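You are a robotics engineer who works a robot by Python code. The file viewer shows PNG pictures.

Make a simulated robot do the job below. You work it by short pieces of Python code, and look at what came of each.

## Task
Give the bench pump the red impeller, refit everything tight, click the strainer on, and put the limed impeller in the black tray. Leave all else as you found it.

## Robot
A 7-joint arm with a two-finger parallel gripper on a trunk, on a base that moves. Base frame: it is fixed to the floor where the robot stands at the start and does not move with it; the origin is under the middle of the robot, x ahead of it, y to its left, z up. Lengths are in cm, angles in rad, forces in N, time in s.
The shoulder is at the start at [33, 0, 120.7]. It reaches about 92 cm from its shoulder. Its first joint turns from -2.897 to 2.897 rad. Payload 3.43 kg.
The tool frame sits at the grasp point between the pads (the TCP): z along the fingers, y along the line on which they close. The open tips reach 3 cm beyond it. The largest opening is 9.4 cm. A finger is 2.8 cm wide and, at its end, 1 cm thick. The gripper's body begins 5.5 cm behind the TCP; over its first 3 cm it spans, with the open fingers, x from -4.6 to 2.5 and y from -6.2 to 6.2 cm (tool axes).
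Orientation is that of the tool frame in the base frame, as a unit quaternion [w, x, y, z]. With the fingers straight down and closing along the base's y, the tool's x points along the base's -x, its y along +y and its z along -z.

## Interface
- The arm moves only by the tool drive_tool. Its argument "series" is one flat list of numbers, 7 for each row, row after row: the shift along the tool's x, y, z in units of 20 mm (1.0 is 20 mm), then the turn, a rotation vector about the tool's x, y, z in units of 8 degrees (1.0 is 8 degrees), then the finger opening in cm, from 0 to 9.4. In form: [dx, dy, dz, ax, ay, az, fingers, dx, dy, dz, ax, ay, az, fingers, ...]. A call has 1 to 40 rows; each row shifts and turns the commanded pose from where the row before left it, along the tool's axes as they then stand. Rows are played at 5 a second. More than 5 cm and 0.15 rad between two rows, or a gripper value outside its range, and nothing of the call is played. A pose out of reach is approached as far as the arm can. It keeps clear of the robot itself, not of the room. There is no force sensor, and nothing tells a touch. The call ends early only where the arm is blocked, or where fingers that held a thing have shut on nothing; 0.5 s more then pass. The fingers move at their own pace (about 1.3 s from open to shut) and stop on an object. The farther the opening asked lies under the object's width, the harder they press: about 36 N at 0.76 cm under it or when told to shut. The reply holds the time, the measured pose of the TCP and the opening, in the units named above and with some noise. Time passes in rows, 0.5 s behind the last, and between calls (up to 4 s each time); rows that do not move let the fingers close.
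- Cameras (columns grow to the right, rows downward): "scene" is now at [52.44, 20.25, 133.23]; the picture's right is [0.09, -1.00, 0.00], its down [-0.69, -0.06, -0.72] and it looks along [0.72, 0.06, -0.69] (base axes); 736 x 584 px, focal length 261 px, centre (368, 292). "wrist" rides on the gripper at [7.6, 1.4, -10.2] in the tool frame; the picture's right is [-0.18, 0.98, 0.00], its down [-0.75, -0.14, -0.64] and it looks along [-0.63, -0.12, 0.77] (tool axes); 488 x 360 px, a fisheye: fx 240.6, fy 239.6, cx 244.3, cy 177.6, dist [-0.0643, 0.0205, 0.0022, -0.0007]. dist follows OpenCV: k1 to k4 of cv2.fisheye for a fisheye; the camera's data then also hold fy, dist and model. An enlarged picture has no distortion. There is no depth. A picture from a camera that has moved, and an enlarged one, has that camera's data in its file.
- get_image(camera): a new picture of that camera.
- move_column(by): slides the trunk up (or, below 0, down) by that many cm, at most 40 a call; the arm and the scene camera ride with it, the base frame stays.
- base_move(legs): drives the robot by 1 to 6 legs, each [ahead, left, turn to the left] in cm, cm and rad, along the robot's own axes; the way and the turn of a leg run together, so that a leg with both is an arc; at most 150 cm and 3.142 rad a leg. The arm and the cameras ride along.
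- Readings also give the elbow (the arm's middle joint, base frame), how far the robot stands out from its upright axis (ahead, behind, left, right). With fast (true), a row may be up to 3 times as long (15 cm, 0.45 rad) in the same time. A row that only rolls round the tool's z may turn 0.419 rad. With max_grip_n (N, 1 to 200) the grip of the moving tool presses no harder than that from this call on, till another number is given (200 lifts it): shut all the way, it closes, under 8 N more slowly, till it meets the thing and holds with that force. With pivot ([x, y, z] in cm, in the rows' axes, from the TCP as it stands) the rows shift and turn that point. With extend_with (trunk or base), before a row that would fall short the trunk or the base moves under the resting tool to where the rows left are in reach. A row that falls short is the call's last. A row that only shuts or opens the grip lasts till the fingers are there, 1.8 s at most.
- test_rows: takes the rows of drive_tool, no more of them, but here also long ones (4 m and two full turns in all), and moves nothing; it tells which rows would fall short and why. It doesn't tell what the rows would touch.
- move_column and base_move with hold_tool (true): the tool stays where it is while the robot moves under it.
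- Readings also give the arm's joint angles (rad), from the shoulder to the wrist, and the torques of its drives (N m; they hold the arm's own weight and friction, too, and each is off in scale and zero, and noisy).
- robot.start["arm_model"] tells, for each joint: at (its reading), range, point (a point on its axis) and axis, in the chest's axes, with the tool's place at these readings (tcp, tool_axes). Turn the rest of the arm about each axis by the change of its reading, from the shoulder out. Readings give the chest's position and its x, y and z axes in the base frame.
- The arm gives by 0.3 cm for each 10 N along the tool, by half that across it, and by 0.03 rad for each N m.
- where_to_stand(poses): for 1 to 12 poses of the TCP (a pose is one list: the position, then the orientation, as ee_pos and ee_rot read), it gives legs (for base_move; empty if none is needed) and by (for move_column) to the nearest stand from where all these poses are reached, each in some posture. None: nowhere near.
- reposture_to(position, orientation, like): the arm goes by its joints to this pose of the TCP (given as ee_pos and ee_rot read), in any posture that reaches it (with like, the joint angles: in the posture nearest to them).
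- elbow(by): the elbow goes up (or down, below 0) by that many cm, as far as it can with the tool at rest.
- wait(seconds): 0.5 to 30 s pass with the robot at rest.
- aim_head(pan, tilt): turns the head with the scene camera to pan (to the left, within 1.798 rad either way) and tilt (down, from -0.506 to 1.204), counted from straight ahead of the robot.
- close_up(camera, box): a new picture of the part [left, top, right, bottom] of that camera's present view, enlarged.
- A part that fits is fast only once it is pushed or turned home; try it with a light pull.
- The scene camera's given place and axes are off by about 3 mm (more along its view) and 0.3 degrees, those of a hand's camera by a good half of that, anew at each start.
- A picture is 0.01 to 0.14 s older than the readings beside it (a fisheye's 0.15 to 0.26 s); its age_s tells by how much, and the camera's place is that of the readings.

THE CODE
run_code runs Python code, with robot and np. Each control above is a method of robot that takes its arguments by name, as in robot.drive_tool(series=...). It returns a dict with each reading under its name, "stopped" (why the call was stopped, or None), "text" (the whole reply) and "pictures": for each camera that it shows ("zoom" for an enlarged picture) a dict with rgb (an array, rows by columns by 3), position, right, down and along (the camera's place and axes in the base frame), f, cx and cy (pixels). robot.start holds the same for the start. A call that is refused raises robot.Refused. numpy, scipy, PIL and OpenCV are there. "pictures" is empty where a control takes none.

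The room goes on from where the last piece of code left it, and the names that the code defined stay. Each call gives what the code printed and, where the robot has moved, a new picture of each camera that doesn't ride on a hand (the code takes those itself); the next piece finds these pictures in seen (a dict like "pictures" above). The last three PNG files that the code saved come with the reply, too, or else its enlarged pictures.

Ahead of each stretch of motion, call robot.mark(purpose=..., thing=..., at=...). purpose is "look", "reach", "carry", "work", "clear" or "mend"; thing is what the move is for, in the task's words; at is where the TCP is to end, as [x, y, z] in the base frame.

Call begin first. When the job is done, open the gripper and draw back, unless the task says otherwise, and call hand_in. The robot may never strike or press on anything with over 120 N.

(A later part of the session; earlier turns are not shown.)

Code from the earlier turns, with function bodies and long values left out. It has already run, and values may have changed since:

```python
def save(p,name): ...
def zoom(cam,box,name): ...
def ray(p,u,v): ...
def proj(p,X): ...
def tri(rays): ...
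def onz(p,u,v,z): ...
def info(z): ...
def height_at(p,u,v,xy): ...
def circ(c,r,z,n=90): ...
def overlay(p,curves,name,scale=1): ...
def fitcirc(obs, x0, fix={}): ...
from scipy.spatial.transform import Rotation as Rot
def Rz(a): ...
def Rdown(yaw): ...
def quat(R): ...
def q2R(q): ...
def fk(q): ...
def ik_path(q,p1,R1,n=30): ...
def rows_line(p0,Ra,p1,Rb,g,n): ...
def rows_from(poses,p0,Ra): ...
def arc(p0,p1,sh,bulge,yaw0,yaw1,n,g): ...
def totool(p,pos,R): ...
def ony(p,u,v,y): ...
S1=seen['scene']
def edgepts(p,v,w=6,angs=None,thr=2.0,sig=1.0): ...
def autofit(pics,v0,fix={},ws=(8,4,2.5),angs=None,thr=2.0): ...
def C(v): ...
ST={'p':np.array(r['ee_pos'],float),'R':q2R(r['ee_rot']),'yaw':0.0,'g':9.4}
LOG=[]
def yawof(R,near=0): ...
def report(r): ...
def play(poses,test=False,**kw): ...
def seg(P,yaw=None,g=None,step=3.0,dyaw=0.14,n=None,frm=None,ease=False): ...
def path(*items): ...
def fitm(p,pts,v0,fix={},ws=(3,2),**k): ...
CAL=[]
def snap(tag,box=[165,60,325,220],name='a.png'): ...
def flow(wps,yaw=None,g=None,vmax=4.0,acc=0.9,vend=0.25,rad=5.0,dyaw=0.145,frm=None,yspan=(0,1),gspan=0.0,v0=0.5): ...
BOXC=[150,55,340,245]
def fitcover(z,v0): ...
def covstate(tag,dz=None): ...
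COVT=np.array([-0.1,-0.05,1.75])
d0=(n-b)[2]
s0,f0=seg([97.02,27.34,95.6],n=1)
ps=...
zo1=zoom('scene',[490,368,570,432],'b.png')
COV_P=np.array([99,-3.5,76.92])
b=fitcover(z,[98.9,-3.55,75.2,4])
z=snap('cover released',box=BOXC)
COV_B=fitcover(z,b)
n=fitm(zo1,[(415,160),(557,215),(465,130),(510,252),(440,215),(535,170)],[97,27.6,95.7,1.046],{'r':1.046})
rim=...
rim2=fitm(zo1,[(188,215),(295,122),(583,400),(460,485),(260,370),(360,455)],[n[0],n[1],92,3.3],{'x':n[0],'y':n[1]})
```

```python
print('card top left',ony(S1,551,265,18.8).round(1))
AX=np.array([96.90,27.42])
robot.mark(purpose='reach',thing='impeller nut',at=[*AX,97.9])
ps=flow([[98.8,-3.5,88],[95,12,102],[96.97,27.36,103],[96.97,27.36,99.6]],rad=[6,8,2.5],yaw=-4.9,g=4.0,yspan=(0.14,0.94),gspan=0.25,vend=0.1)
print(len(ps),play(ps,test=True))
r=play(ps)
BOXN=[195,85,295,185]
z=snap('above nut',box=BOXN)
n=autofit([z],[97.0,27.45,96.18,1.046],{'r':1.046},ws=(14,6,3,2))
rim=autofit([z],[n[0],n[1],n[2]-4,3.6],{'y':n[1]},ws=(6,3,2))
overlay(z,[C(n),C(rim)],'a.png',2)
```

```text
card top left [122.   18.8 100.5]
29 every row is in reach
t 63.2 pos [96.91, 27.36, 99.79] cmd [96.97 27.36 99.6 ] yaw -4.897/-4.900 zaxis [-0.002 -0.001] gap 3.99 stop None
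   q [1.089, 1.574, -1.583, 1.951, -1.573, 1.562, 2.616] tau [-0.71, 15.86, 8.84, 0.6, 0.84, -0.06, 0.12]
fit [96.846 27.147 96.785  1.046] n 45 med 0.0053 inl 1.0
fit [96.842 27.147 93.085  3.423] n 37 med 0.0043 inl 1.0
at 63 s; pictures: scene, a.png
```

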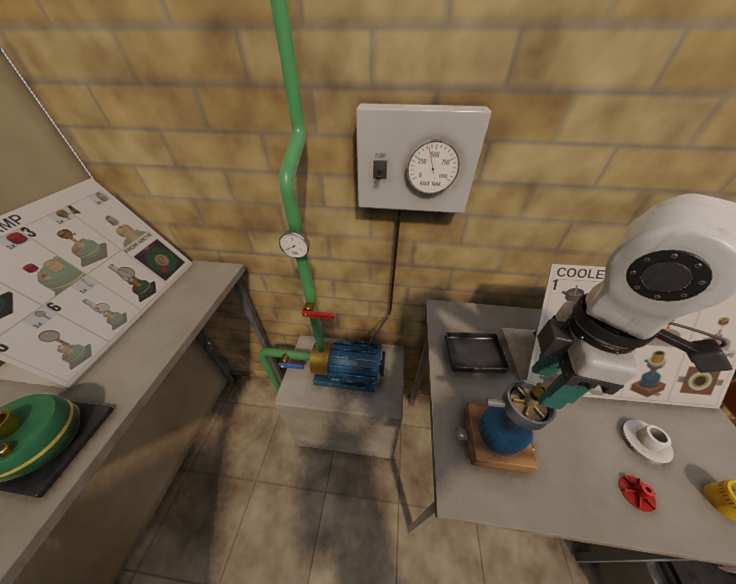

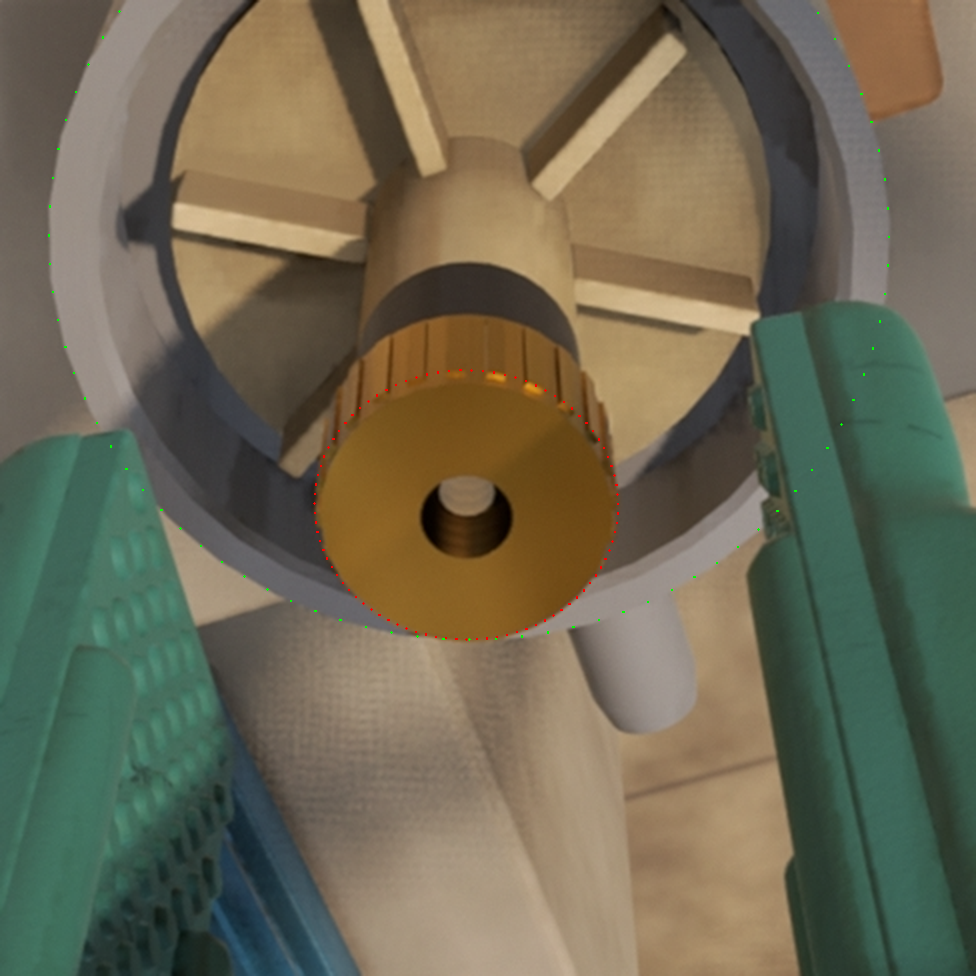

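```python
def camR(p): 
    M=np.array([p['right'],p['down'],p['along']]).T;U,_,V=np.linalg.svd(M);return U@V
Ms=[];Ts=[]
for c in CAL:
    R=q2R(c['r']['ee_rot']);Ms.append(R.T@camR(c['z']));Ts.append(R.T@(np.array(c['z']['position'])-c['r']['ee_pos']))
MR=Rot.from_matrix(Ms).mean().as_matrix();MT=np.mean(Ts,0);print(MT,np.std(Ts,0),np.std([Rot.from_matrix(m@MR.T).as_rotvec() for m in Ms],0))
data=[(-1.57,96.865,27.369),(-1.57,96.777,27.366),(-4.9,97.065,27.475),(-4.9,96.977,27.37),(-4.0,96.908,27.602),(-1.7,96.836,27.353),(0.6,96.906,27.347),(-4.9,96.966,27.473),(-3.7,96.807,27.519),(-2.2,96.816,27.411),(-0.7,96.814,27.31),(0.6,97.009,27.477),(-4.9,97.004,27.423)]
A=[];B=[]
for y,a,b in data:
    A.append(np.c_[np.eye(2),Rdown(y)[:2,:2]]);B+= [a,b]
sol=np.linalg.lstsq(np.vstack(A),B,rcond=None)[0];print(sol,np.std(np.vstack(A)@sol-B))
MTc=MT-np.array([sol[2],sol[3],0])
def tview(p):
    # picture in a frame that rides with the tool: x=tool x, y=-tool y, z=-tool z (up)
    F=np.diag([1,-1,-1.]);q=dict(p);q['position']=F@MTc
    for i,k in enumerate(['right','down','along']): q[k]=F@MR[:,i]
    return q
for c in CAL:
    if c['tag'].startswith('cover'):
        print(c['tag'],end=' ');autofit([tview(c['z'])],[0,0,-1.7,4],{'r':4.0},ws=(8,4,2.5,2))
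for c in CAL:
    if c['tag'].startswith('strainer'):
        print(c['tag'],end=' ');fitm(tview(c['z']),[(135,347),(344,344),(240,268),(240,425)],[0,0,0,2],{'r':2.0},ws=(8,4,2))
```

```text
[  7.62865439   1.40456846 -10.23344266] [0.06534109 0.07814244 0.08673247] [0.00111648 0.00144656 0.00103351]
[ 9.68876801e+01  2.74203580e+01 -5.68306110e-02 -8.23130511e-02] 0.047638738521117864
cover pre fit [ 0.055  0.046 -1.884  4.   ] n 48 med 0.0075 inl 0.96
cover gripped fit [-0.009  0.022 -1.657  4.   ] n 45 med 0.0102 inl 0.89
cover turn1 fit [-0.019  0.019 -1.67   4.   ] n 44 med 0.0077 inl 0.89
cover turn2 fit [-0.015  0.023 -1.668  4.   ] n 44 med 0.0086 inl 0.84
cover turn3 fit [-0.013  0.027 -1.652  4.   ] n 40 med 0.0091 inl 1.0
cover grip2 fit [-0.019  0.031 -1.756  4.   ] n 45 med 0.0083 inl 0.84
cover turn fit [-0.02   0.029 -1.763  4.   ] n 43 med 0.0066 inl 0.91
cover turn fit [-0.02   0.031 -1.766  4.   ] n 45 med 0.0071 inl 0.93
cover turn fit [-0.021  0.029 -1.77   4.   ] n 44 med 0.0093 inl 0.95
cover turn fit [-0.024  0.027 -1.761  4.   ] n 45 med 0.0066 inl 0.89
cover grip3 fit [ 0.037  0.03  -1.693  4.   ] n 48 med 0.0107 inl 0.92
cover turn fit [ 0.04   0.03  -1.704  4.   ] n 46 med 0.0069 inl 0.89
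cover at bench fit [ 0.054  0.027 -1.699  4.   ] n 50 med 0.0061 inl 0.92
cover down fit [ 0.055  0.025 -1.7    4.   ] n 49 med 0.0064 inl 0.96
cover released fit [ 0.052  0.043 -1.861  4.   ] n 52 med 0.0058 inl 0.94
strainer gripped fit [-0.136  0.02   0.361  2.   ] n 60 med 0.0002 inl 1.0
strainer up2 fit [-0.138  0.021  0.36   2.   ] n 60 med 0.0003 inl 1.0
strainer at bench fit [-0.13   0.021  0.365  2.   ] n 60 med 0.0024 inl 1.0
strainer down fit [-0.13   0.022  0.365  2.   ] n 60 med 0.0048 inl 1.0
strainer released fit [-0.126  0.1    0.397  2.   ] n 60 med 0.0046 inl 0.98
at 63 s; pictures: none, as the robot has not moved
```

```python
MTc=MTc+np.array([0,0.025,0])
AX=np.array([96.89,27.42]);ZRIM=92.18
def t2w(v,yaw=None):
    # vector in the tool-riding frame -> base axes
    return Rdown(ST['yaw'] if yaw is None else yaw)@np.array([v[0],-v[1],-v[2]])
def w2t(d,yaw=None):
    v=Rdown(ST['yaw'] if yaw is None else yaw).T@np.array(d);return np.array([v[0],-v[1],-v[2]])
def pumprel(z,ws=(10,5,3,2),angs=None):
    g=w2t(np.array([*AX,ZRIM])-np.array(ST['r']['ee_pos']))
    v=autofit([tview(z)],[*g,3.6],{'r':3.6},ws=ws,angs=angs)
    print('TCP by camera',(np.array([*AX,ZRIM])-t2w(v)).round(3),'cmd',ST['p'].round(3));return v
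z=zoom('wrist',[175,45,315,185],'a.png');v=pumprel(z)
zz=tview(CAL[-1]['z'])
nh=fitm(zz,[(211,258),(256,258),(233,238),(233,279)],[0,0,-3.5,.332],{'r':.332})
nt=autofit([zz],[*nh[:3],1.0],{'z':nh[2]},ws=(3,2))
overlay(tview(z),[C(v),C(nh),C(nt),circ(v,.9,v[2]+1.6),circ(v,1.05,v[2]+2.8),circ(v,1.05,v[2]+4)],'a.png',2)
```

```text
fit [-0.041  0.059 -7.548  3.6  ] n 50 med 0.0046 inl 0.98
TCP by camera [96.824 27.391 99.728] cmd [96.97 27.36 99.6 ]
fit [-0.006  0.048 -3.514  0.332] n 58 med 0.0036 inl 1.0
Traceback (most recent call last):
  File "code38", line 15, in <module>
    nt=autofit([zz],[*nh[:3],1.0],{'z':nh[2]},ws=(3,2))
  File "code13", line 32, in autofit
    s=least_squares(res,v[free],loss='cauchy',f_scale=0.015);v[free]=s.x
  File "code13", line 30, in res
    P=O+D*((vv[2]-O[:,2])/D[:,2])[:,None]
                  ~^^^^^
IndexError: too many indices for array: array is 1-dimensional, but 2 were indexed
at 63 s; pictures: a.png
```

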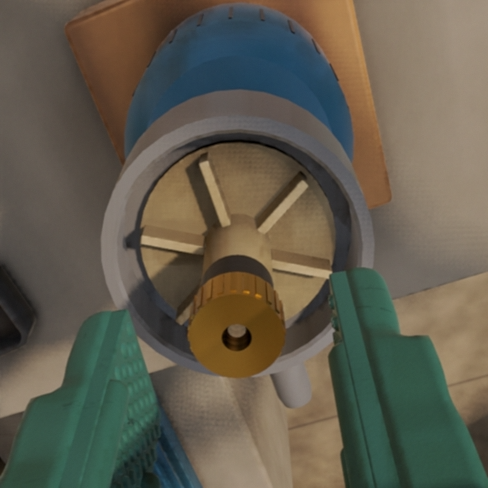

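```python
r=play(path(dict(P=[96.98,27.40,98.2],n=2),dict(P=[96.98,27.40,97.8],n=1),dict(g=0.0,n=1)))
BOXP=[165,60,325,220]
def nutstate(tag,zg=-1.7):
    z=snap(tag,box=BOXP);v=pumprel(z)
    zn=zoom('wrist',[205,115,285,195],'b.png');CAL[-1]['zn']=zn
    nh=autofit([tview(zn)],[*NUTT,.332],{'r':.332},ws=(10,5,3,2))
    print('nut-rim',(nh-v)[:3].round(3))
    overlay(tview(z),[C(v),C(nh)],'a.png');zoom('scene',[490,360,600,450],'c.png');return v,nh
NUTT=[0,0,-1.7]
v,nh=nutstate('nut gripped')
```

```text
t 65.0 pos [96.86, 27.46, 97.72] cmd [96.98 27.4  97.8 ] yaw -4.899/-4.900 zaxis [0. 0.] gap 1.96 stop None
   q [1.089, 1.548, -1.616, 1.95, -1.609, 1.538, 2.616] tau [-0.57, 15.34, 8.61, 1.7, 1.55, 0.38, 0.11]
fit [-0.059  0.    -5.631  3.6  ] n 38 med 0.0056 inl 1.0
TCP by camera [96.879 27.362 97.811] cmd [96.98 27.4  97.8 ]
fit [-0.006 -0.007 -1.563  0.332] n 58 med 0.0022 inl 1.0
nut-rim [ 0.053 -0.007  4.068]
at 65 s; pictures: scene, b.png, a.png, c.png
```

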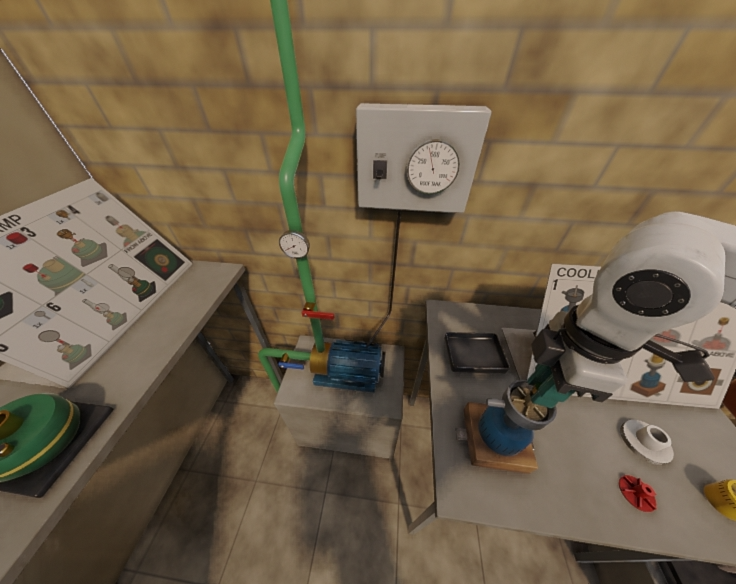

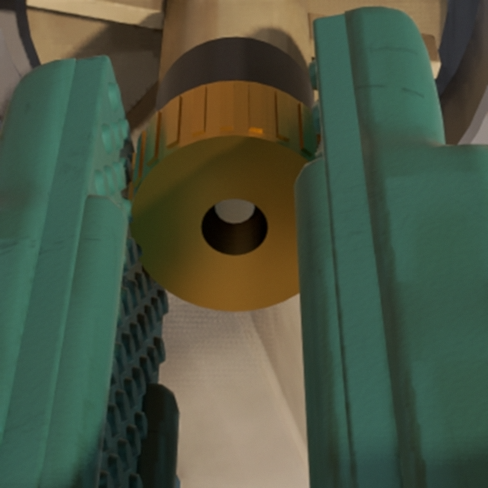

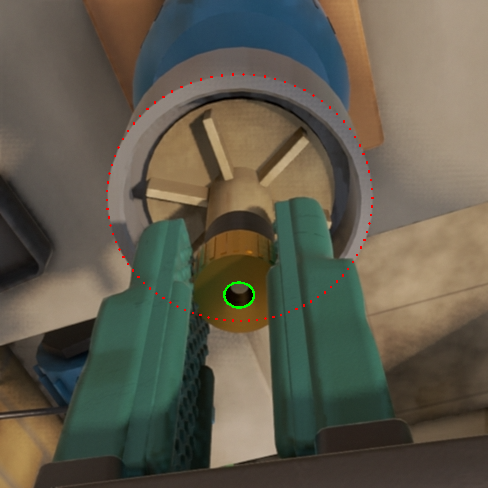

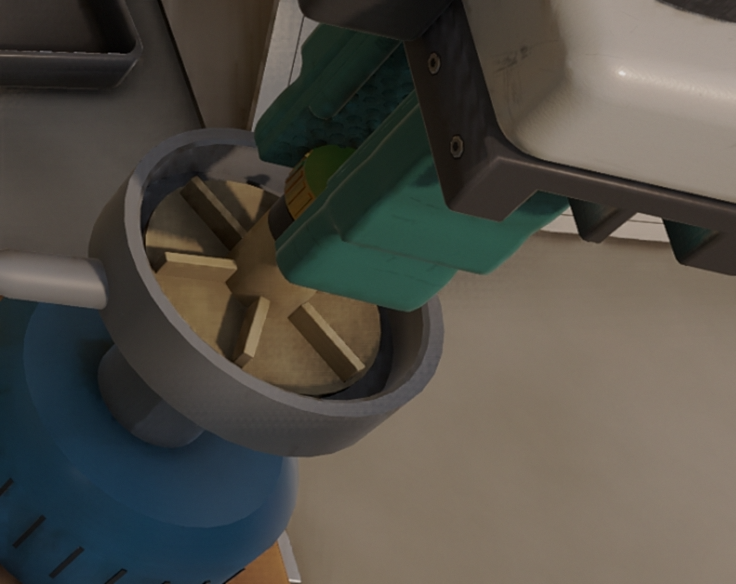

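```python
NUT_ON=dict(cmd=ST['p'].copy(),rim=v.copy(),nut=nh.copy());NUTT=nh[:3]
robot.mark(purpose='work',thing='impeller nut',at=[*AX,98.2])
r=play(path(dict(yaw=-4.55,dyaw=0.12)))
v,nh=nutstate('nut turn1')
```

```text
t 66.0 pos [96.88, 27.46, 97.73] cmd [96.98 27.4  97.8 ] yaw -4.554/-4.550 zaxis [ 0.    -0.003] gap 1.96 stop None
   q [1.089, 1.525, -1.614, 1.948, -1.632, 1.548, 2.272] tau [-1.71, 15.98, 8.61, 2.0, 1.82, 0.39, 0.09]
fit [-6.300e-02  3.000e-03 -5.637e+00  3.600e+00] n 39 med 0.005 inl 1.0
TCP by camera [96.897 27.358 97.817] cmd [96.98 27.4  97.8 ]
fit [ 0.007 -0.009 -1.544  0.332] n 59 med 0.0026 inl 1.0
nut-rim [ 0.07  -0.012  4.093]
at 66 s; pictures: scene, b.png, a.png, c.png
```

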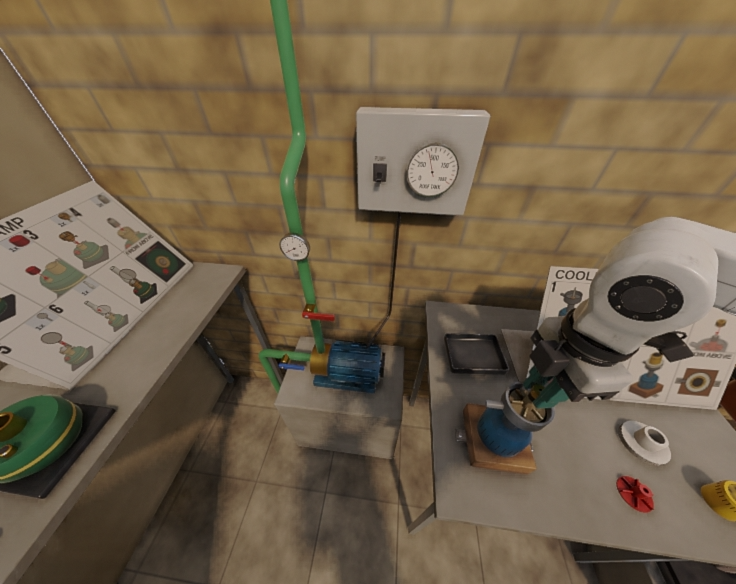

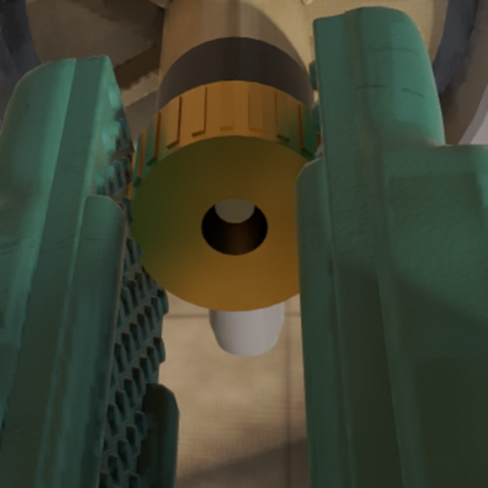

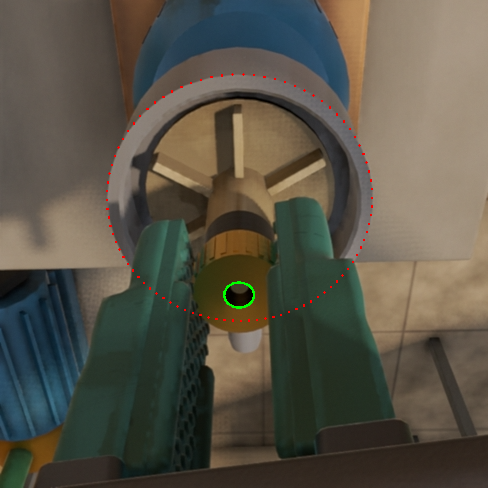

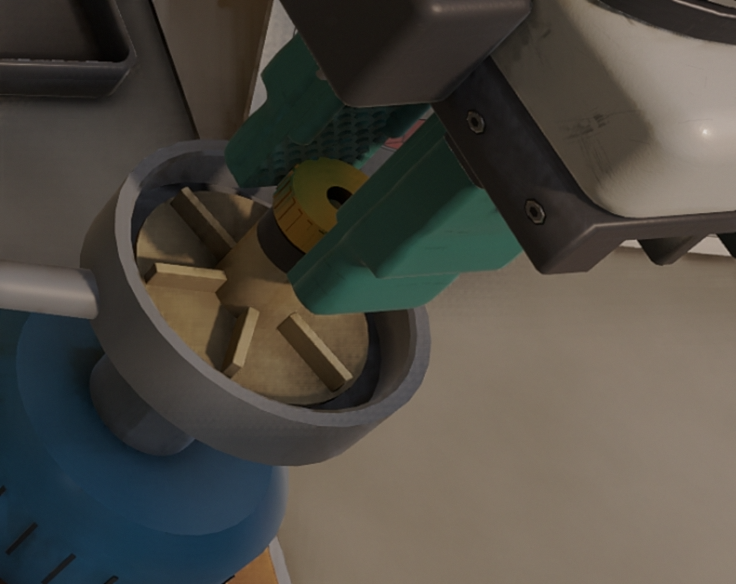

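```python
r=play(path(dict(P=[96.93,27.42,98.15],yaw=0.6,dyaw=0.4)))
v,nh=nutstate('nut turn2')
```

```text
t 69.0 pos [96.79, 27.36, 97.91] cmd [96.93 27.42 98.15] yaw 0.607/0.600 zaxis [-0.003  0.001] gap 1.93 stop None
   q [1.087, 1.581, -1.663, 1.948, -1.593, 1.48, -2.887] tau [0.27, 17.82, 11.16, 2.17, 2.18, 0.7, 0.09]
fit [-0.054  0.008 -5.71   3.6  ] n 38 med 0.0033 inl 0.92
TCP by camera [96.84  27.396 97.89 ] cmd [96.93 27.42 98.15]
fit [ 0.011 -0.012 -1.536  0.332] n 60 med 0.0004 inl 1.0
nut-rim [ 0.065 -0.02   4.174]
at 69 s; pictures: scene, b.png, a.png, c.png
```

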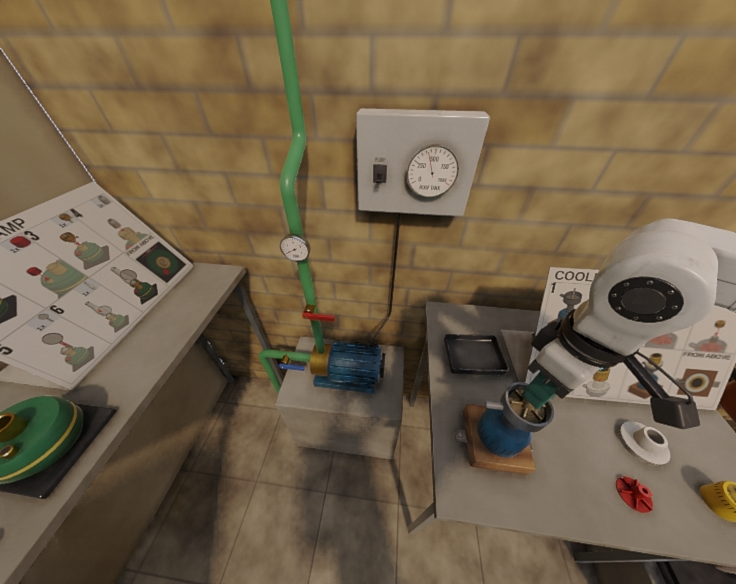

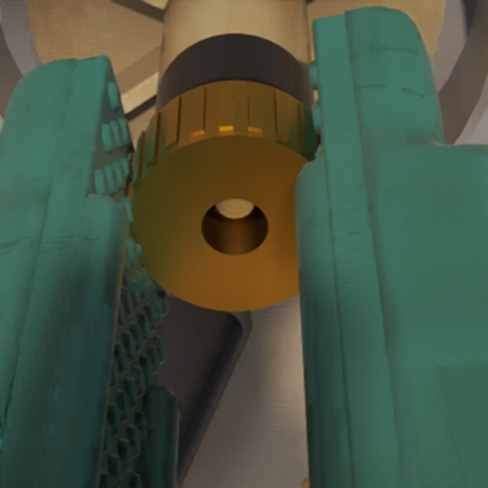

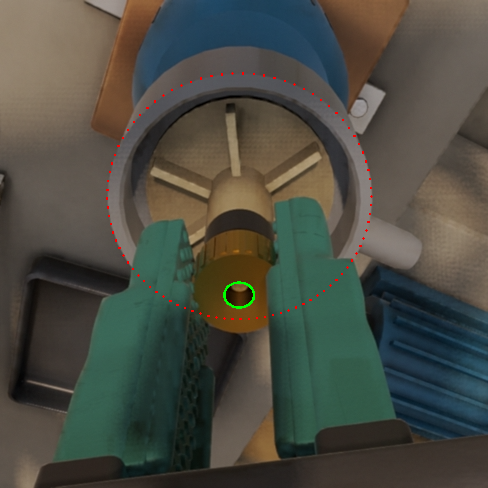

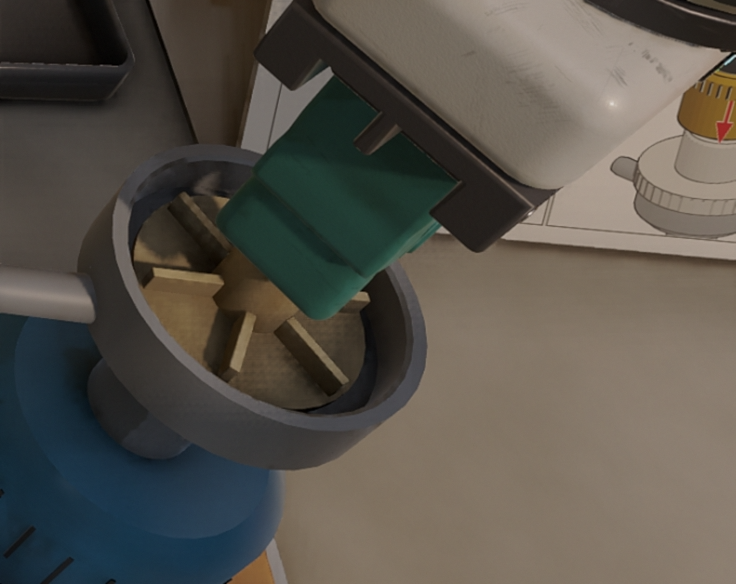

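```python
def nut_stroke(ztcp):
    global NUTT
    play(path(dict(P=[96.92,27.43,ztcp],n=1),dict(g=3.4,n=1),dict(P=[96.92,27.43,ztcp-0.03],yaw=-4.9,dyaw=0.4),dict(n=1),dict(g=0.0,n=1)))
    v,nh=nutstate('nut regrip');z0=-v[2]+ZRIM
    for y in [-2.2,0.6]:
        rise=(y+4.9)*0.1/(2*np.pi)
        r=play(path(dict(P=[96.93,27.41,z0+0.27+rise],yaw=y,dyaw=0.41)))
        v,nh=nutstate('nut turn');z1=-v[2]+ZRIM
        extra=z1-z0-rise;print('extra',extra)
        if extra>0.09 or r['stopped']: return True,z1
    return False,z1
free,z1=nut_stroke(97.9)
```

```text
t 73.7 pos [96.84, 27.4, 98.04] cmd [96.92 27.43 97.87] yaw -4.897/-4.900 zaxis [ 0.008 -0.001] gap 1.95 stop None
   q [1.094, 1.503, -1.607, 1.953, -1.653, 1.559, 2.615] tau [-0.56, 15.65, 8.58, 1.74, 1.42, 0.46, 0.18]
fit [-0.015 -0.025 -5.868  3.6  ] n 39 med 0.0056 inl 0.95
TCP by camera [96.912 27.4   98.048] cmd [96.92 27.43 97.87]
fit [ 0.029 -0.004 -1.704  0.332] n 60 med 0.0002 inl 1.0
nut-rim [0.045 0.022 4.164]
t 75.6 pos [96.87, 27.4, 98.08] cmd [96.93 27.41 98.36] yaw -2.195/-2.200 zaxis [-0.003  0.001] gap 1.95 stop None
   q [1.089, 1.567, -1.651, 1.948, -1.602, 1.497, -0.087] tau [0.17, 17.6, 11.79, 1.23, 2.0, 0.64, 0.14]
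fit [-0.022 -0.009 -5.927  3.6  ] n 41 med 0.0047 inl 0.98
TCP by camera [96.895 27.443 98.107] cmd [96.93  27.41  98.361]
fit [-0.014  0.003 -1.771  0.332] n 56 med 0.0007 inl 1.0
nut-rim [0.008 0.011 4.156]
extra 0.015849967485366545
t 77.4 pos [96.98, 27.36, 98.1] cmd [96.93 27.41 98.41] yaw 0.601/0.600 zaxis [ 0.001 -0.002] gap 1.95 stop None
   q [1.086, 1.592, -1.674, 1.95, -1.592, 1.468, -2.88] tau [-0.61, 17.89, 11.4, 1.68, 2.1, 0.59, 0.13]
fit [-2.200e-02 -2.000e-03 -5.959e+00  3.600e+00] n 39 med 0.0059 inl 0.97
TCP by camera [96.873 27.405 98.139] cmd [96.93  27.41  98.405]
fit [ 0.029 -0.006 -1.7    0.332] n 60 med 0.0 inl 1.0
nut-rim [ 5.200e-02 -4.000e-03  4.259e+00]
extra 0.0038714974858132106
at 77 s; pictures: scene, b.png, a.png, c.png
```

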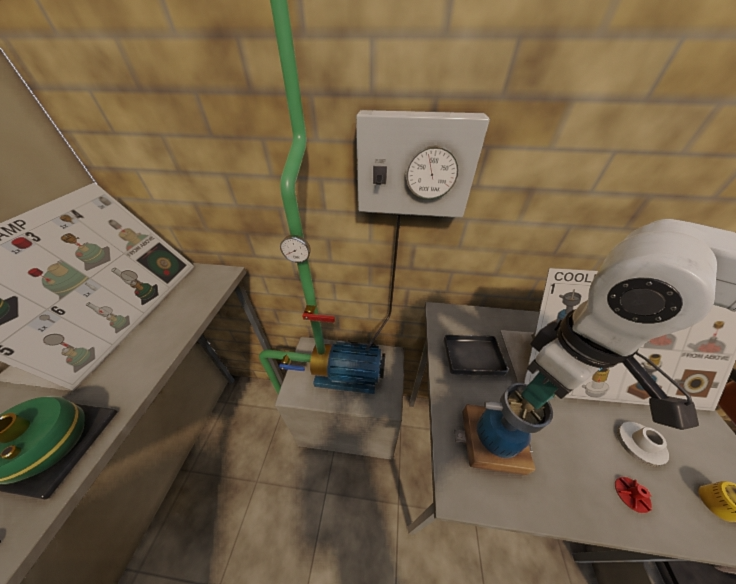

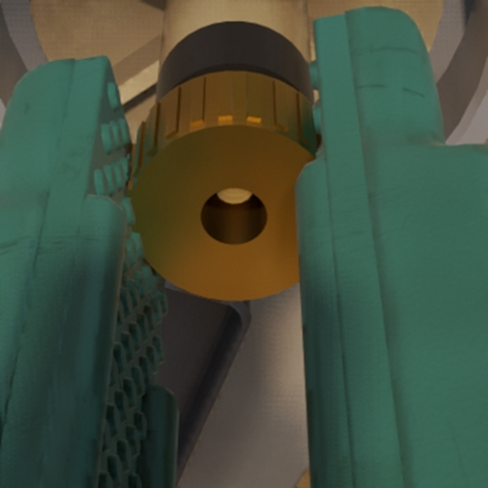

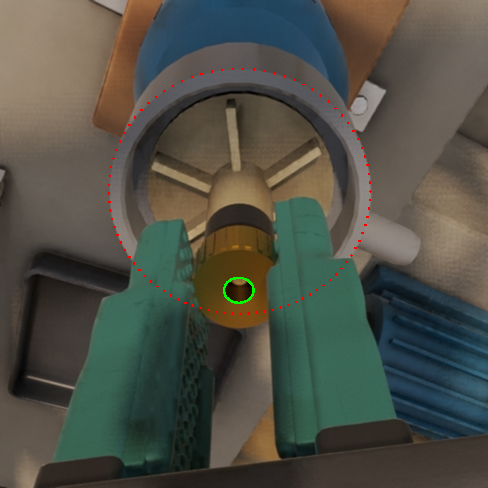

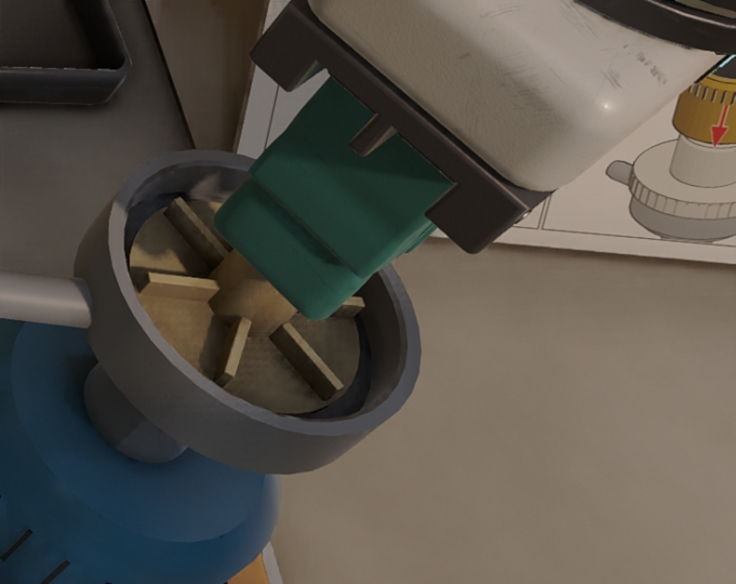

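```python
NUTT=[0,0,-1.8]
free,z1=nut_stroke(98.1);print(free)
```

```text
t 82.3 pos [96.85, 27.29, 98.3] cmd [96.92 27.43 98.07] yaw -4.899/-4.900 zaxis [0.005 0.004] gap 1.94 stop None
   q [1.096, 1.496, -1.602, 1.951, -1.655, 1.564, 2.615] tau [-0.09, 14.84, 8.37, 2.18, 1.44, 0.47, 0.16]
fit [-0.041 -0.015 -6.13   3.6  ] n 38 med 0.0055 inl 1.0
TCP by camera [96.897 27.377 98.31 ] cmd [96.92 27.43 98.07]
fit [-2.200e-02 -1.000e-03 -1.903e+00  3.320e-01] n 59 med 0.0003 inl 1.0
nut-rim [0.019 0.014 4.227]
t 84.2 pos [96.92, 27.36, 98.46] cmd [96.93 27.41 98.62] yaw -2.197/-2.200 zaxis [ 0.003 -0.001] gap 1.94 stop None
   q [1.091, 1.571, -1.634, 1.953, -1.597, 1.51, -0.082] tau [-0.03, 18.19, 11.8, 1.23, 2.03, 0.76, 0.02]
fit [-0.049  0.007 -6.179  3.6  ] n 40 med 0.0045 inl 0.98
TCP by camera [96.925 27.456 98.359] cmd [96.93  27.41  98.623]
fit [-0.046  0.002 -1.965  0.332] n 60 med 0.0002 inl 1.0
nut-rim [ 4.000e-03 -5.000e-03  4.214e+00]
extra 0.006590176238504608
t 86.0 pos [96.88, 27.33, 98.51] cmd [96.93 27.41 98.67] yaw 0.607/0.600 zaxis [ 0.003 -0.001] gap 1.94 stop None
   q [1.087, 1.592, -1.653, 1.953, -1.585, 1.487, -2.885] tau [-1.25, 18.27, 12.16, 2.62, 2.53, 0.3, 0.12]
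fit [-4.000e-02 -4.000e-03 -6.224e+00  3.600e+00] n 37 med 0.006 inl 0.95
TCP by camera [96.859 27.394 98.404] cmd [96.93  27.41  98.667]
fit [ 0.011 -0.008 -1.878  0.332] n 60 med 0.0002 inl 1.0
nut-rim [ 5.100e-02 -4.000e-03  4.345e+00]
extra 0.006381268308653307
False
at 86 s; pictures: scene, b.png, a.png, c.png
```

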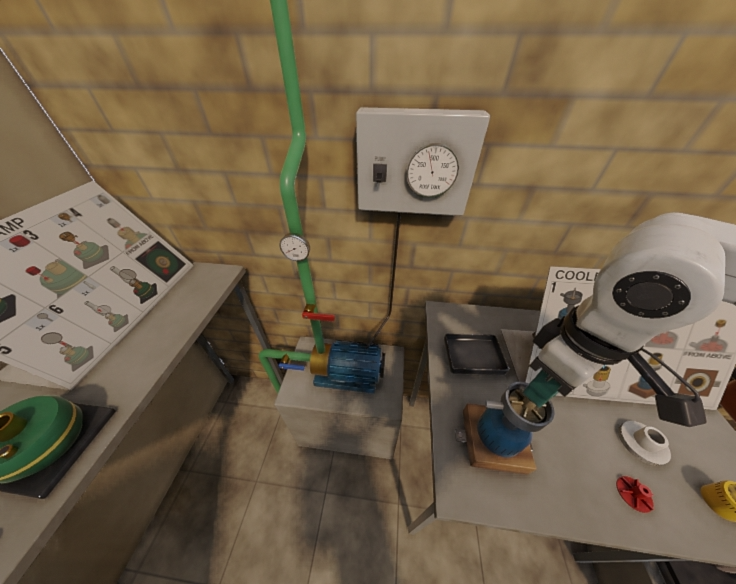

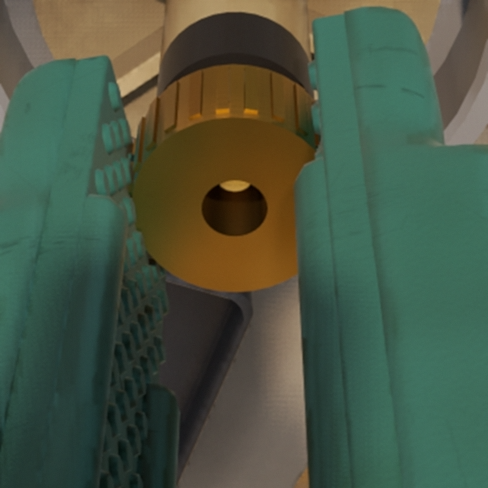

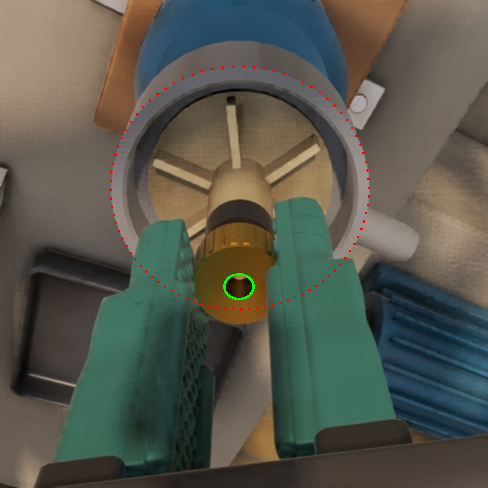

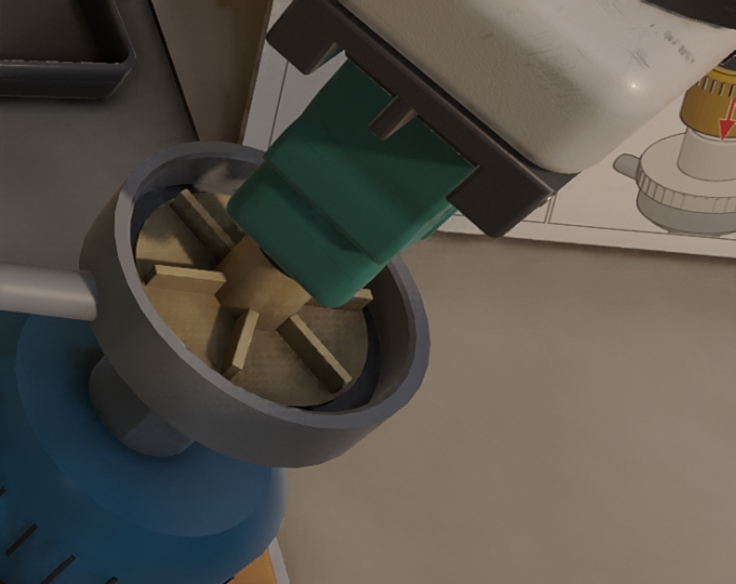

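```python
NUTT=[0,0,-1.85]
free,z1=nut_stroke(98.15);print(free)
```

```text
t 90.7 pos [97.02, 27.56, 98.34] cmd [96.92 27.43 98.12] yaw -4.902/-4.900 zaxis [ 0.003 -0.003] gap 2.01 stop None
   q [1.089, 1.501, -1.592, 1.951, -1.648, 1.576, 2.623] tau [-0.67, 15.35, 7.94, 1.88, 1.59, 0.76, 0.1]
fit [ 0.072 -0.012 -6.234  3.6  ] n 42 med 0.0051 inl 0.9
TCP by camera [96.916 27.489 98.414] cmd [96.92 27.43 98.12]
fit [ 0.12  -0.004 -1.902  0.332] n 60 med 0.0003 inl 1.0
nut-rim [0.048 0.008 4.332]
t 92.6 pos [96.75, 27.3, 98.37] cmd [96.93 27.41 98.73] yaw -2.196/-2.200 zaxis [0.002 0.001] gap 2.01 stop None
   q [1.091, 1.571, -1.637, 1.953, -1.599, 1.51, -0.082] tau [-1.56, 18.74, 13.87, 2.04, 2.78, -0.03, 0.04]
fit [ 8.00e-02  2.00e-03 -6.28e+00  3.60e+00] n 37 med 0.0021 inl 1.0
TCP by camera [96.844 27.354 98.46 ] cmd [96.93  27.41  98.727]
fit [ 0.075  0.002 -1.978  0.332] n 60 med 0.0001 inl 1.0
nut-rim [-0.006  0.     4.302]
extra 0.0027014270894774595
t 94.4 pos [97.01, 27.55, 98.48] cmd [96.93 27.41 98.77] yaw 0.605/0.600 zaxis [ 0.007 -0.002] gap 2.01 stop None
   q [1.086, 1.578, -1.651, 1.953, -1.6, 1.492, -2.878] tau [-0.02, 17.68, 13.48, 2.77, 2.9, 0.65, 0.05]
fit [ 7.700e-02 -4.000e-03 -6.343e+00  3.600e+00] n 39 med 0.0066 inl 0.97
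TCP by camera [96.956 27.46  98.523] cmd [96.93  27.41  98.772]
fit [ 0.118 -0.008 -1.918  0.332] n 60 med 0.0003 inl 1.0
nut-rim [ 4.100e-02 -4.000e-03  4.424e+00]
extra 0.02089165570154221
False
at 94 s; pictures: scene, b.png, a.png, c.png
```

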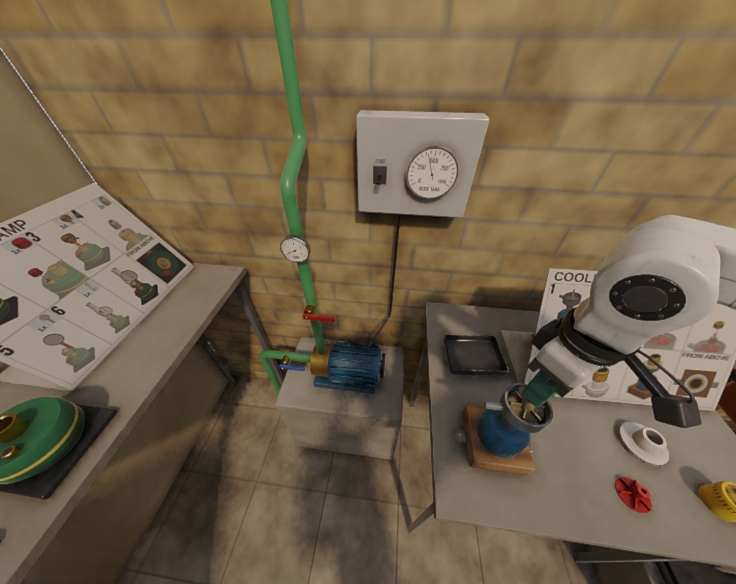

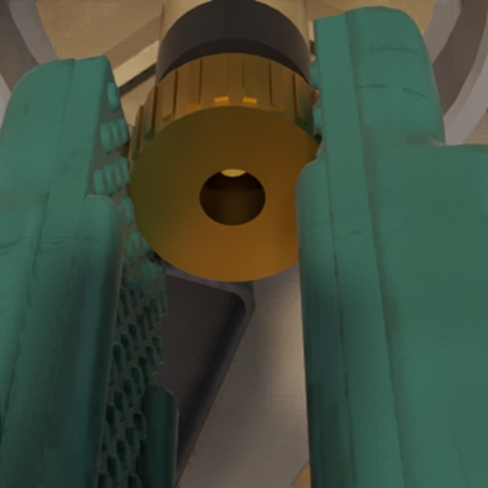

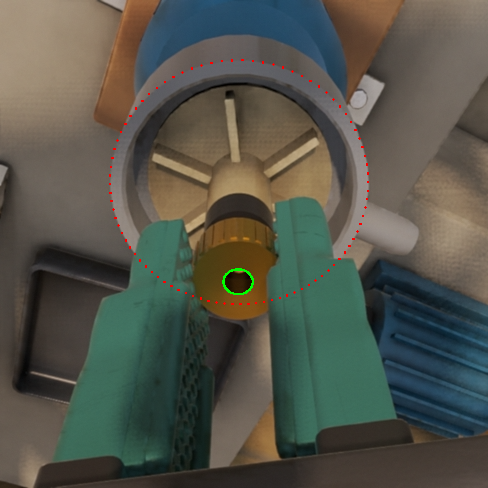

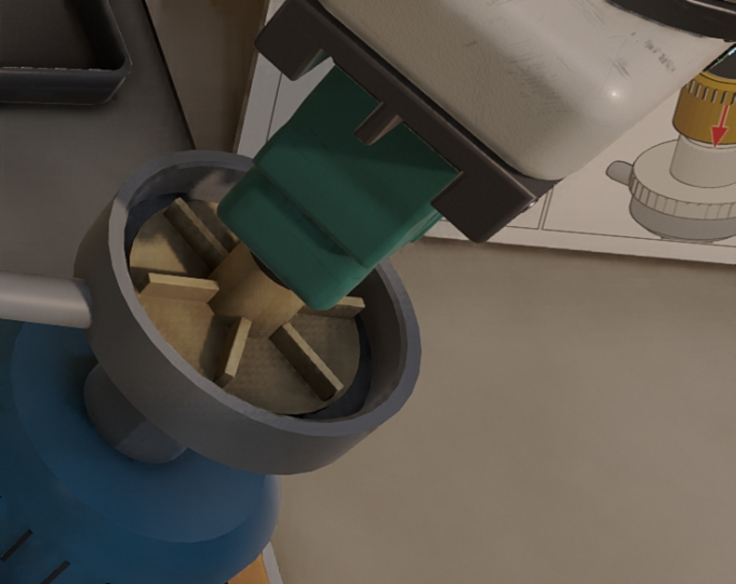

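```python
free,z1=nut_stroke(98.22);print(free)
```

```text
t 99.6 pos [96.96, 27.53, 98.43] cmd [96.92 27.43 98.19] yaw -4.899/-4.900 zaxis [0.006 0.002] gap 1.96 stop None
   q [1.094, 1.478, -1.574, 1.953, -1.66, 1.597, 2.615] tau [-0.54, 15.51, 8.63, 2.18, 1.45, 0.39, 0.14]
fit [ 0.037 -0.017 -6.321  3.6  ] n 42 med 0.0043 inl 0.98
TCP by camera [96.914 27.454 98.501] cmd [96.92 27.43 98.19]
fit [ 0.049  0.    -1.936  0.332] n 58 med 0.0006 inl 1.0
nut-rim [0.012 0.017 4.385]
t 101.4 pos [96.94, 27.39, 98.45] cmd [96.93 27.41 98.81] yaw -2.201/-2.200 zaxis [0.004 0.   ] gap 1.96 stop None
   q [1.094, 1.532, -1.614, 1.955, -1.628, 1.541, -0.077] tau [-1.17, 18.01, 13.0, 2.44, 2.8, 0.2, 0.13]
fit [ 0.028  0.013 -6.375  3.6  ] n 39 med 0.0052 inl 1.0
TCP by camera [96.884 27.39  98.555] cmd [96.93  27.41  98.814]
fit [ 0.048 -0.003 -1.958  0.332] n 60 med 0.0001 inl 1.0
nut-rim [ 0.02  -0.016  4.416]
extra 0.010669448289790051
t 103.2 pos [96.9, 27.57, 99.25] cmd [96.93 27.41 98.86] yaw 0.601/0.600 zaxis [-0.001 -0.004] gap 1.96 stop None
   q [1.086, 1.587, -1.637, 1.955, -1.583, 1.508, -2.875] tau [-0.73, 16.32, 9.17, 0.31, 0.98, 0.04, 0.12]
fit [-0.102  0.146 -7.068  3.6  ] n 41 med 0.0043 inl 0.93
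TCP by camera [96.723 27.483 99.248] cmd [96.93  27.41  98.859]
fit [ 0.138 -0.021 -1.816  0.332] n 58 med 0.0004 inl 1.0
nut-rim [ 0.24  -0.167  5.253]
extra 0.6598095331679112
True
at 103 s; pictures: scene, b.png, a.png, c.png
```

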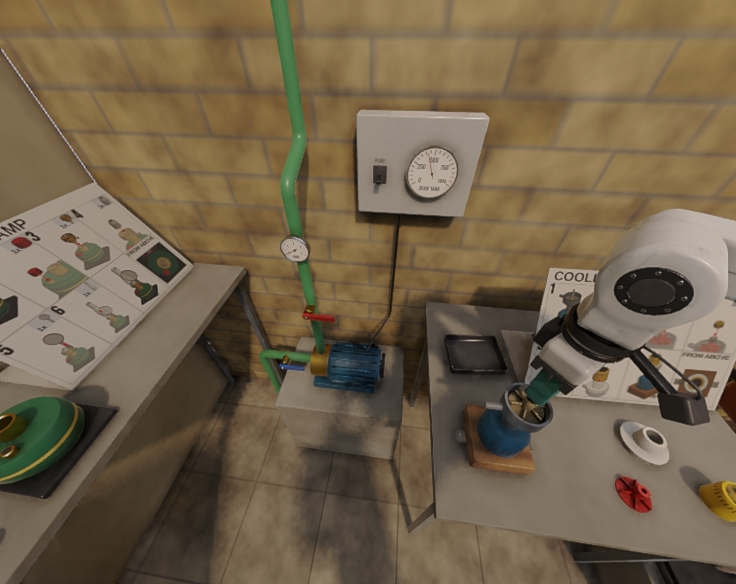

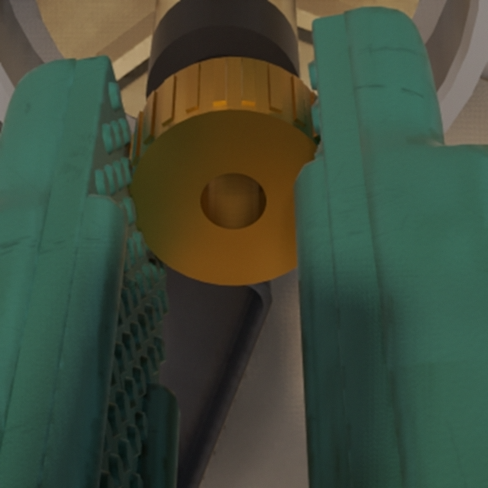

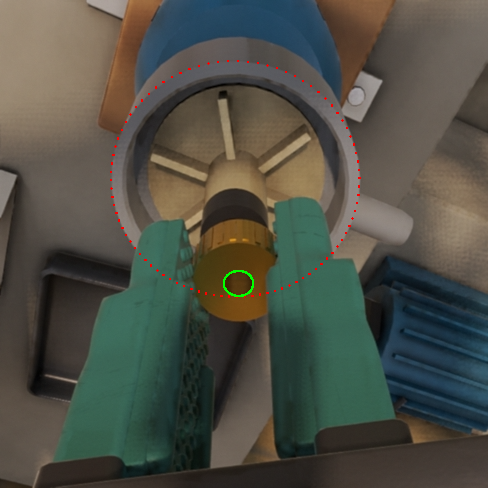

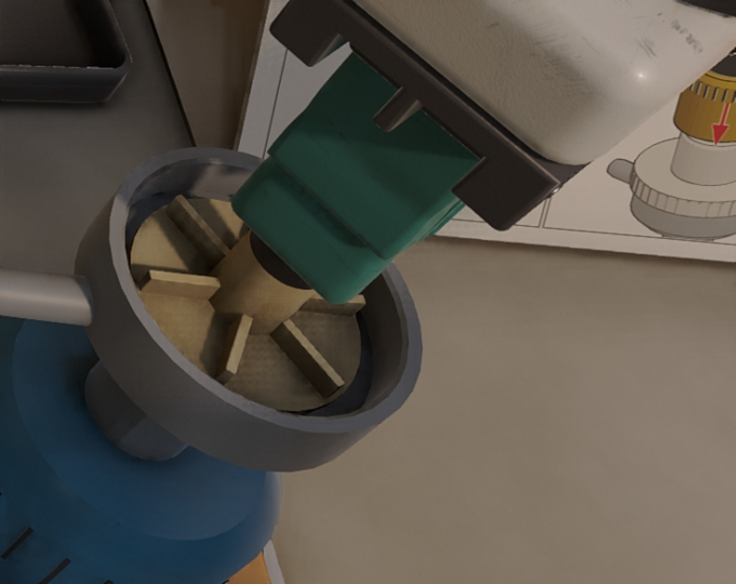

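```python
rr=robot.get_image(camera='wrist');print(rr.keys(),rr['text']);
v,nh=nutstate('nut free');info(CAL[-1]['z']);info(CAL[-2]['z']);print(ST['r']['text'])
for x in LOG[-16:]: print(x['time_s'],x['ee_pos'],x['chest position'],x['trunk travel left (down, up)'])
```

```text
dict_keys(['stopped', 'text', 'taken', 'pictures']) taken
fit [-0.101  0.146 -7.071  3.6  ] n 40 med 0.005 inl 0.92
TCP by camera [96.724 27.483 99.251] cmd [96.93  27.41  98.859]
fit [ 0.142 -0.021 -1.809  0.332] n 58 med 0.0005 inl 1.0
nut-rim [ 0.243 -0.167  5.262]
{'position': [89.61, 24.42, 109.45], 'right': [-0.4055, 0.9142, -0.0043], 'down': [0.7011, 0.3139, 0.6402], 'along': [0.5866, 0.2565, -0.7682], 'f': 628.9, 'cx': 241.5, 'cy': 365.1, 'age_s': 0.184}
{'position': [89.61, 24.42, 109.45], 'right': [-0.4055, 0.9142, -0.0043], 'down': [0.7011, 0.3139, 0.6402], 'along': [0.5866, 0.2565, -0.7682], 'f': 628.9, 'cx': 241.5, 'cy': 365.1, 'age_s': 0.184}
time_s: 103.2
ee_pos: [96.9, 27.57, 99.25]
ee_rot: [-0.001, -0.296, 0.955, -0.002]
finger_gap: 1.96
joint angles: [1.086, 1.587, -1.637, 1.955, -1.583, 1.508, -2.875]
joint torques: [-0.73, 16.32, 9.17, 0.31, 0.98, 0.04, 0.12]
elbow: [77.56, 0.58, 121.87]
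joints allow a turn about the tool's z of: [5.934, 0.0]
trunk travel left (down, up): [-41.2, 19.8]
robot x, y, heading: [23.95, 31.66, 0.004]
stands out: [82.5, 45.0, 33.4, 38.3]
chest position: [57.03, 31.82, 121.56]
chest axes: [[1.0, -0.0001, -0.0002], [0.0001, 1.0, 0.0001], [0.0002, -0.0001, 1.0]]
head pan, tilt: [0.089, 0.761]
63.2 [96.91, 27.36, 99.79] [57.05, 31.76, 120.56] [-40.2, 20.8]
65.0 [96.86, 27.46, 97.72] [57.07, 31.76, 120.56] [-40.2, 20.8]
66.0 [96.88, 27.46, 97.73] [57.05, 31.88, 121.22] [-40.2, 20.8]
69.0 [96.79, 27.36, 97.91] [57.17, 31.82, 121.41] [-40.7, 20.3]
73.7 [96.84, 27.4, 98.04] [57.01, 31.88, 121.67] [-40.7, 20.3]
75.6 [96.87, 27.4, 98.08] [57.14, 31.81, 121.5] [-41.3, 19.7]
77.4 [96.98, 27.36, 98.1] [57.06, 31.91, 121.72] [-41.3, 19.7]
82.3 [96.85, 27.29, 98.3] [57.09, 31.89, 122.02] [-41.3, 19.7]
84.2 [96.92, 27.36, 98.46] [57.09, 31.85, 121.16] [-41.3, 19.7]
86.0 [96.88, 27.33, 98.51] [57.12, 31.82, 121.2] [-40.6, 20.4]
90.7 [97.02, 27.56, 98.34] [56.99, 31.82, 121.64] [-40.6, 20.4]
92.6 [96.75, 27.3, 98.37] [57.22, 31.86, 121.34] [-41.2, 19.8]
94.4 [97.01, 27.55, 98.48] [57.06, 31.84, 121.56] [-41.2, 19.8]
99.6 [96.96, 27.53, 98.43] [57.02, 31.84, 121.57] [-41.2, 19.8]
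101.4 [96.94, 27.39, 98.45] [57.05, 31.83, 121.6] [-41.2, 19.8]
103.2 [96.9, 27.57, 99.25] [57.03, 31.82, 121.56] [-41.2, 19.8]
at 103 s; pictures: b.png, a.png, c.png
```

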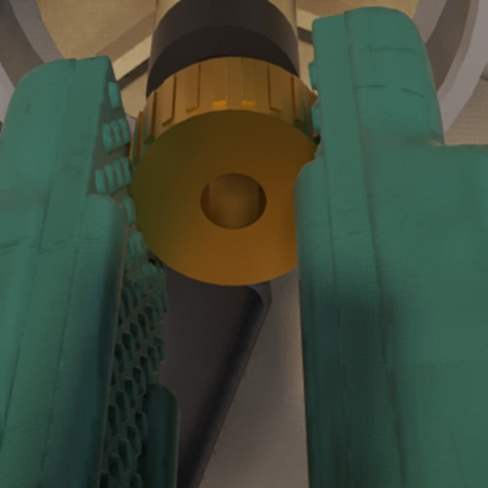

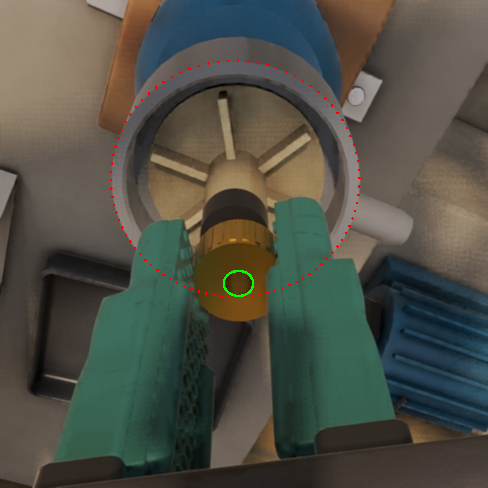

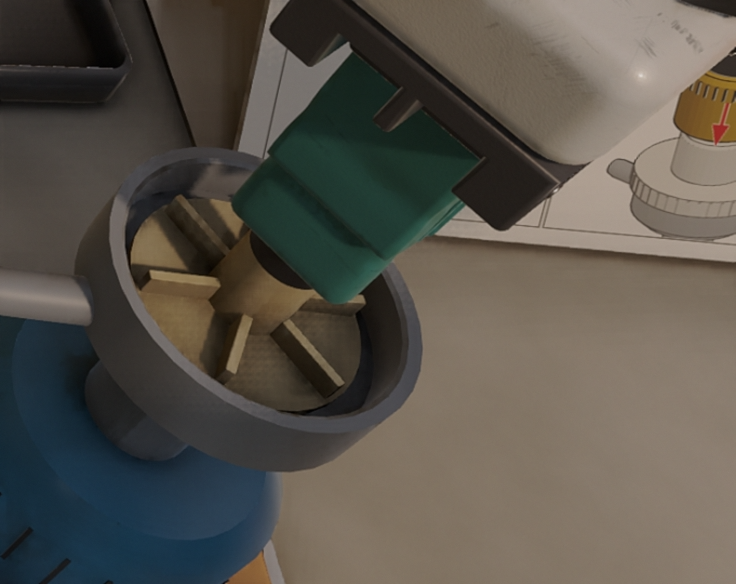

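```python
NUT_P=np.array([99,8.5,77.3])
robot.mark(purpose='carry',thing='impeller nut',at=[99,8.5,77.1])
ps=flow([[96.93,27.41,102],[98.3,12,100],[99,8.5,88],NUT_P],rad=[2,7,5],yaw=-1.57,yspan=(0.05,0.9),vend=0.15)
print(len(ps),play(ps,test=True))
r=play(ps)
z=snap('nut at bench',box=BOXP);zo2=zoom('scene',[490,368,570,432],'b.png');zoom('scene',[570,410,650,470],'c.png');
```

```text
18 every row is in reach
t 107.1 pos [98.91, 8.67, 77.53] cmd [99.   8.5 77.3] yaw -1.567/-1.570 zaxis [-0.003 -0.   ] gap 1.96 stop None
   q [1.325, 1.257, -1.838, 1.466, -1.869, 1.285, -1.347] tau [-0.68, 17.41, 8.93, 2.59, 0.88, 0.0, 0.14]
at 107 s; pictures: scene, a.png, b.png, c.png
```

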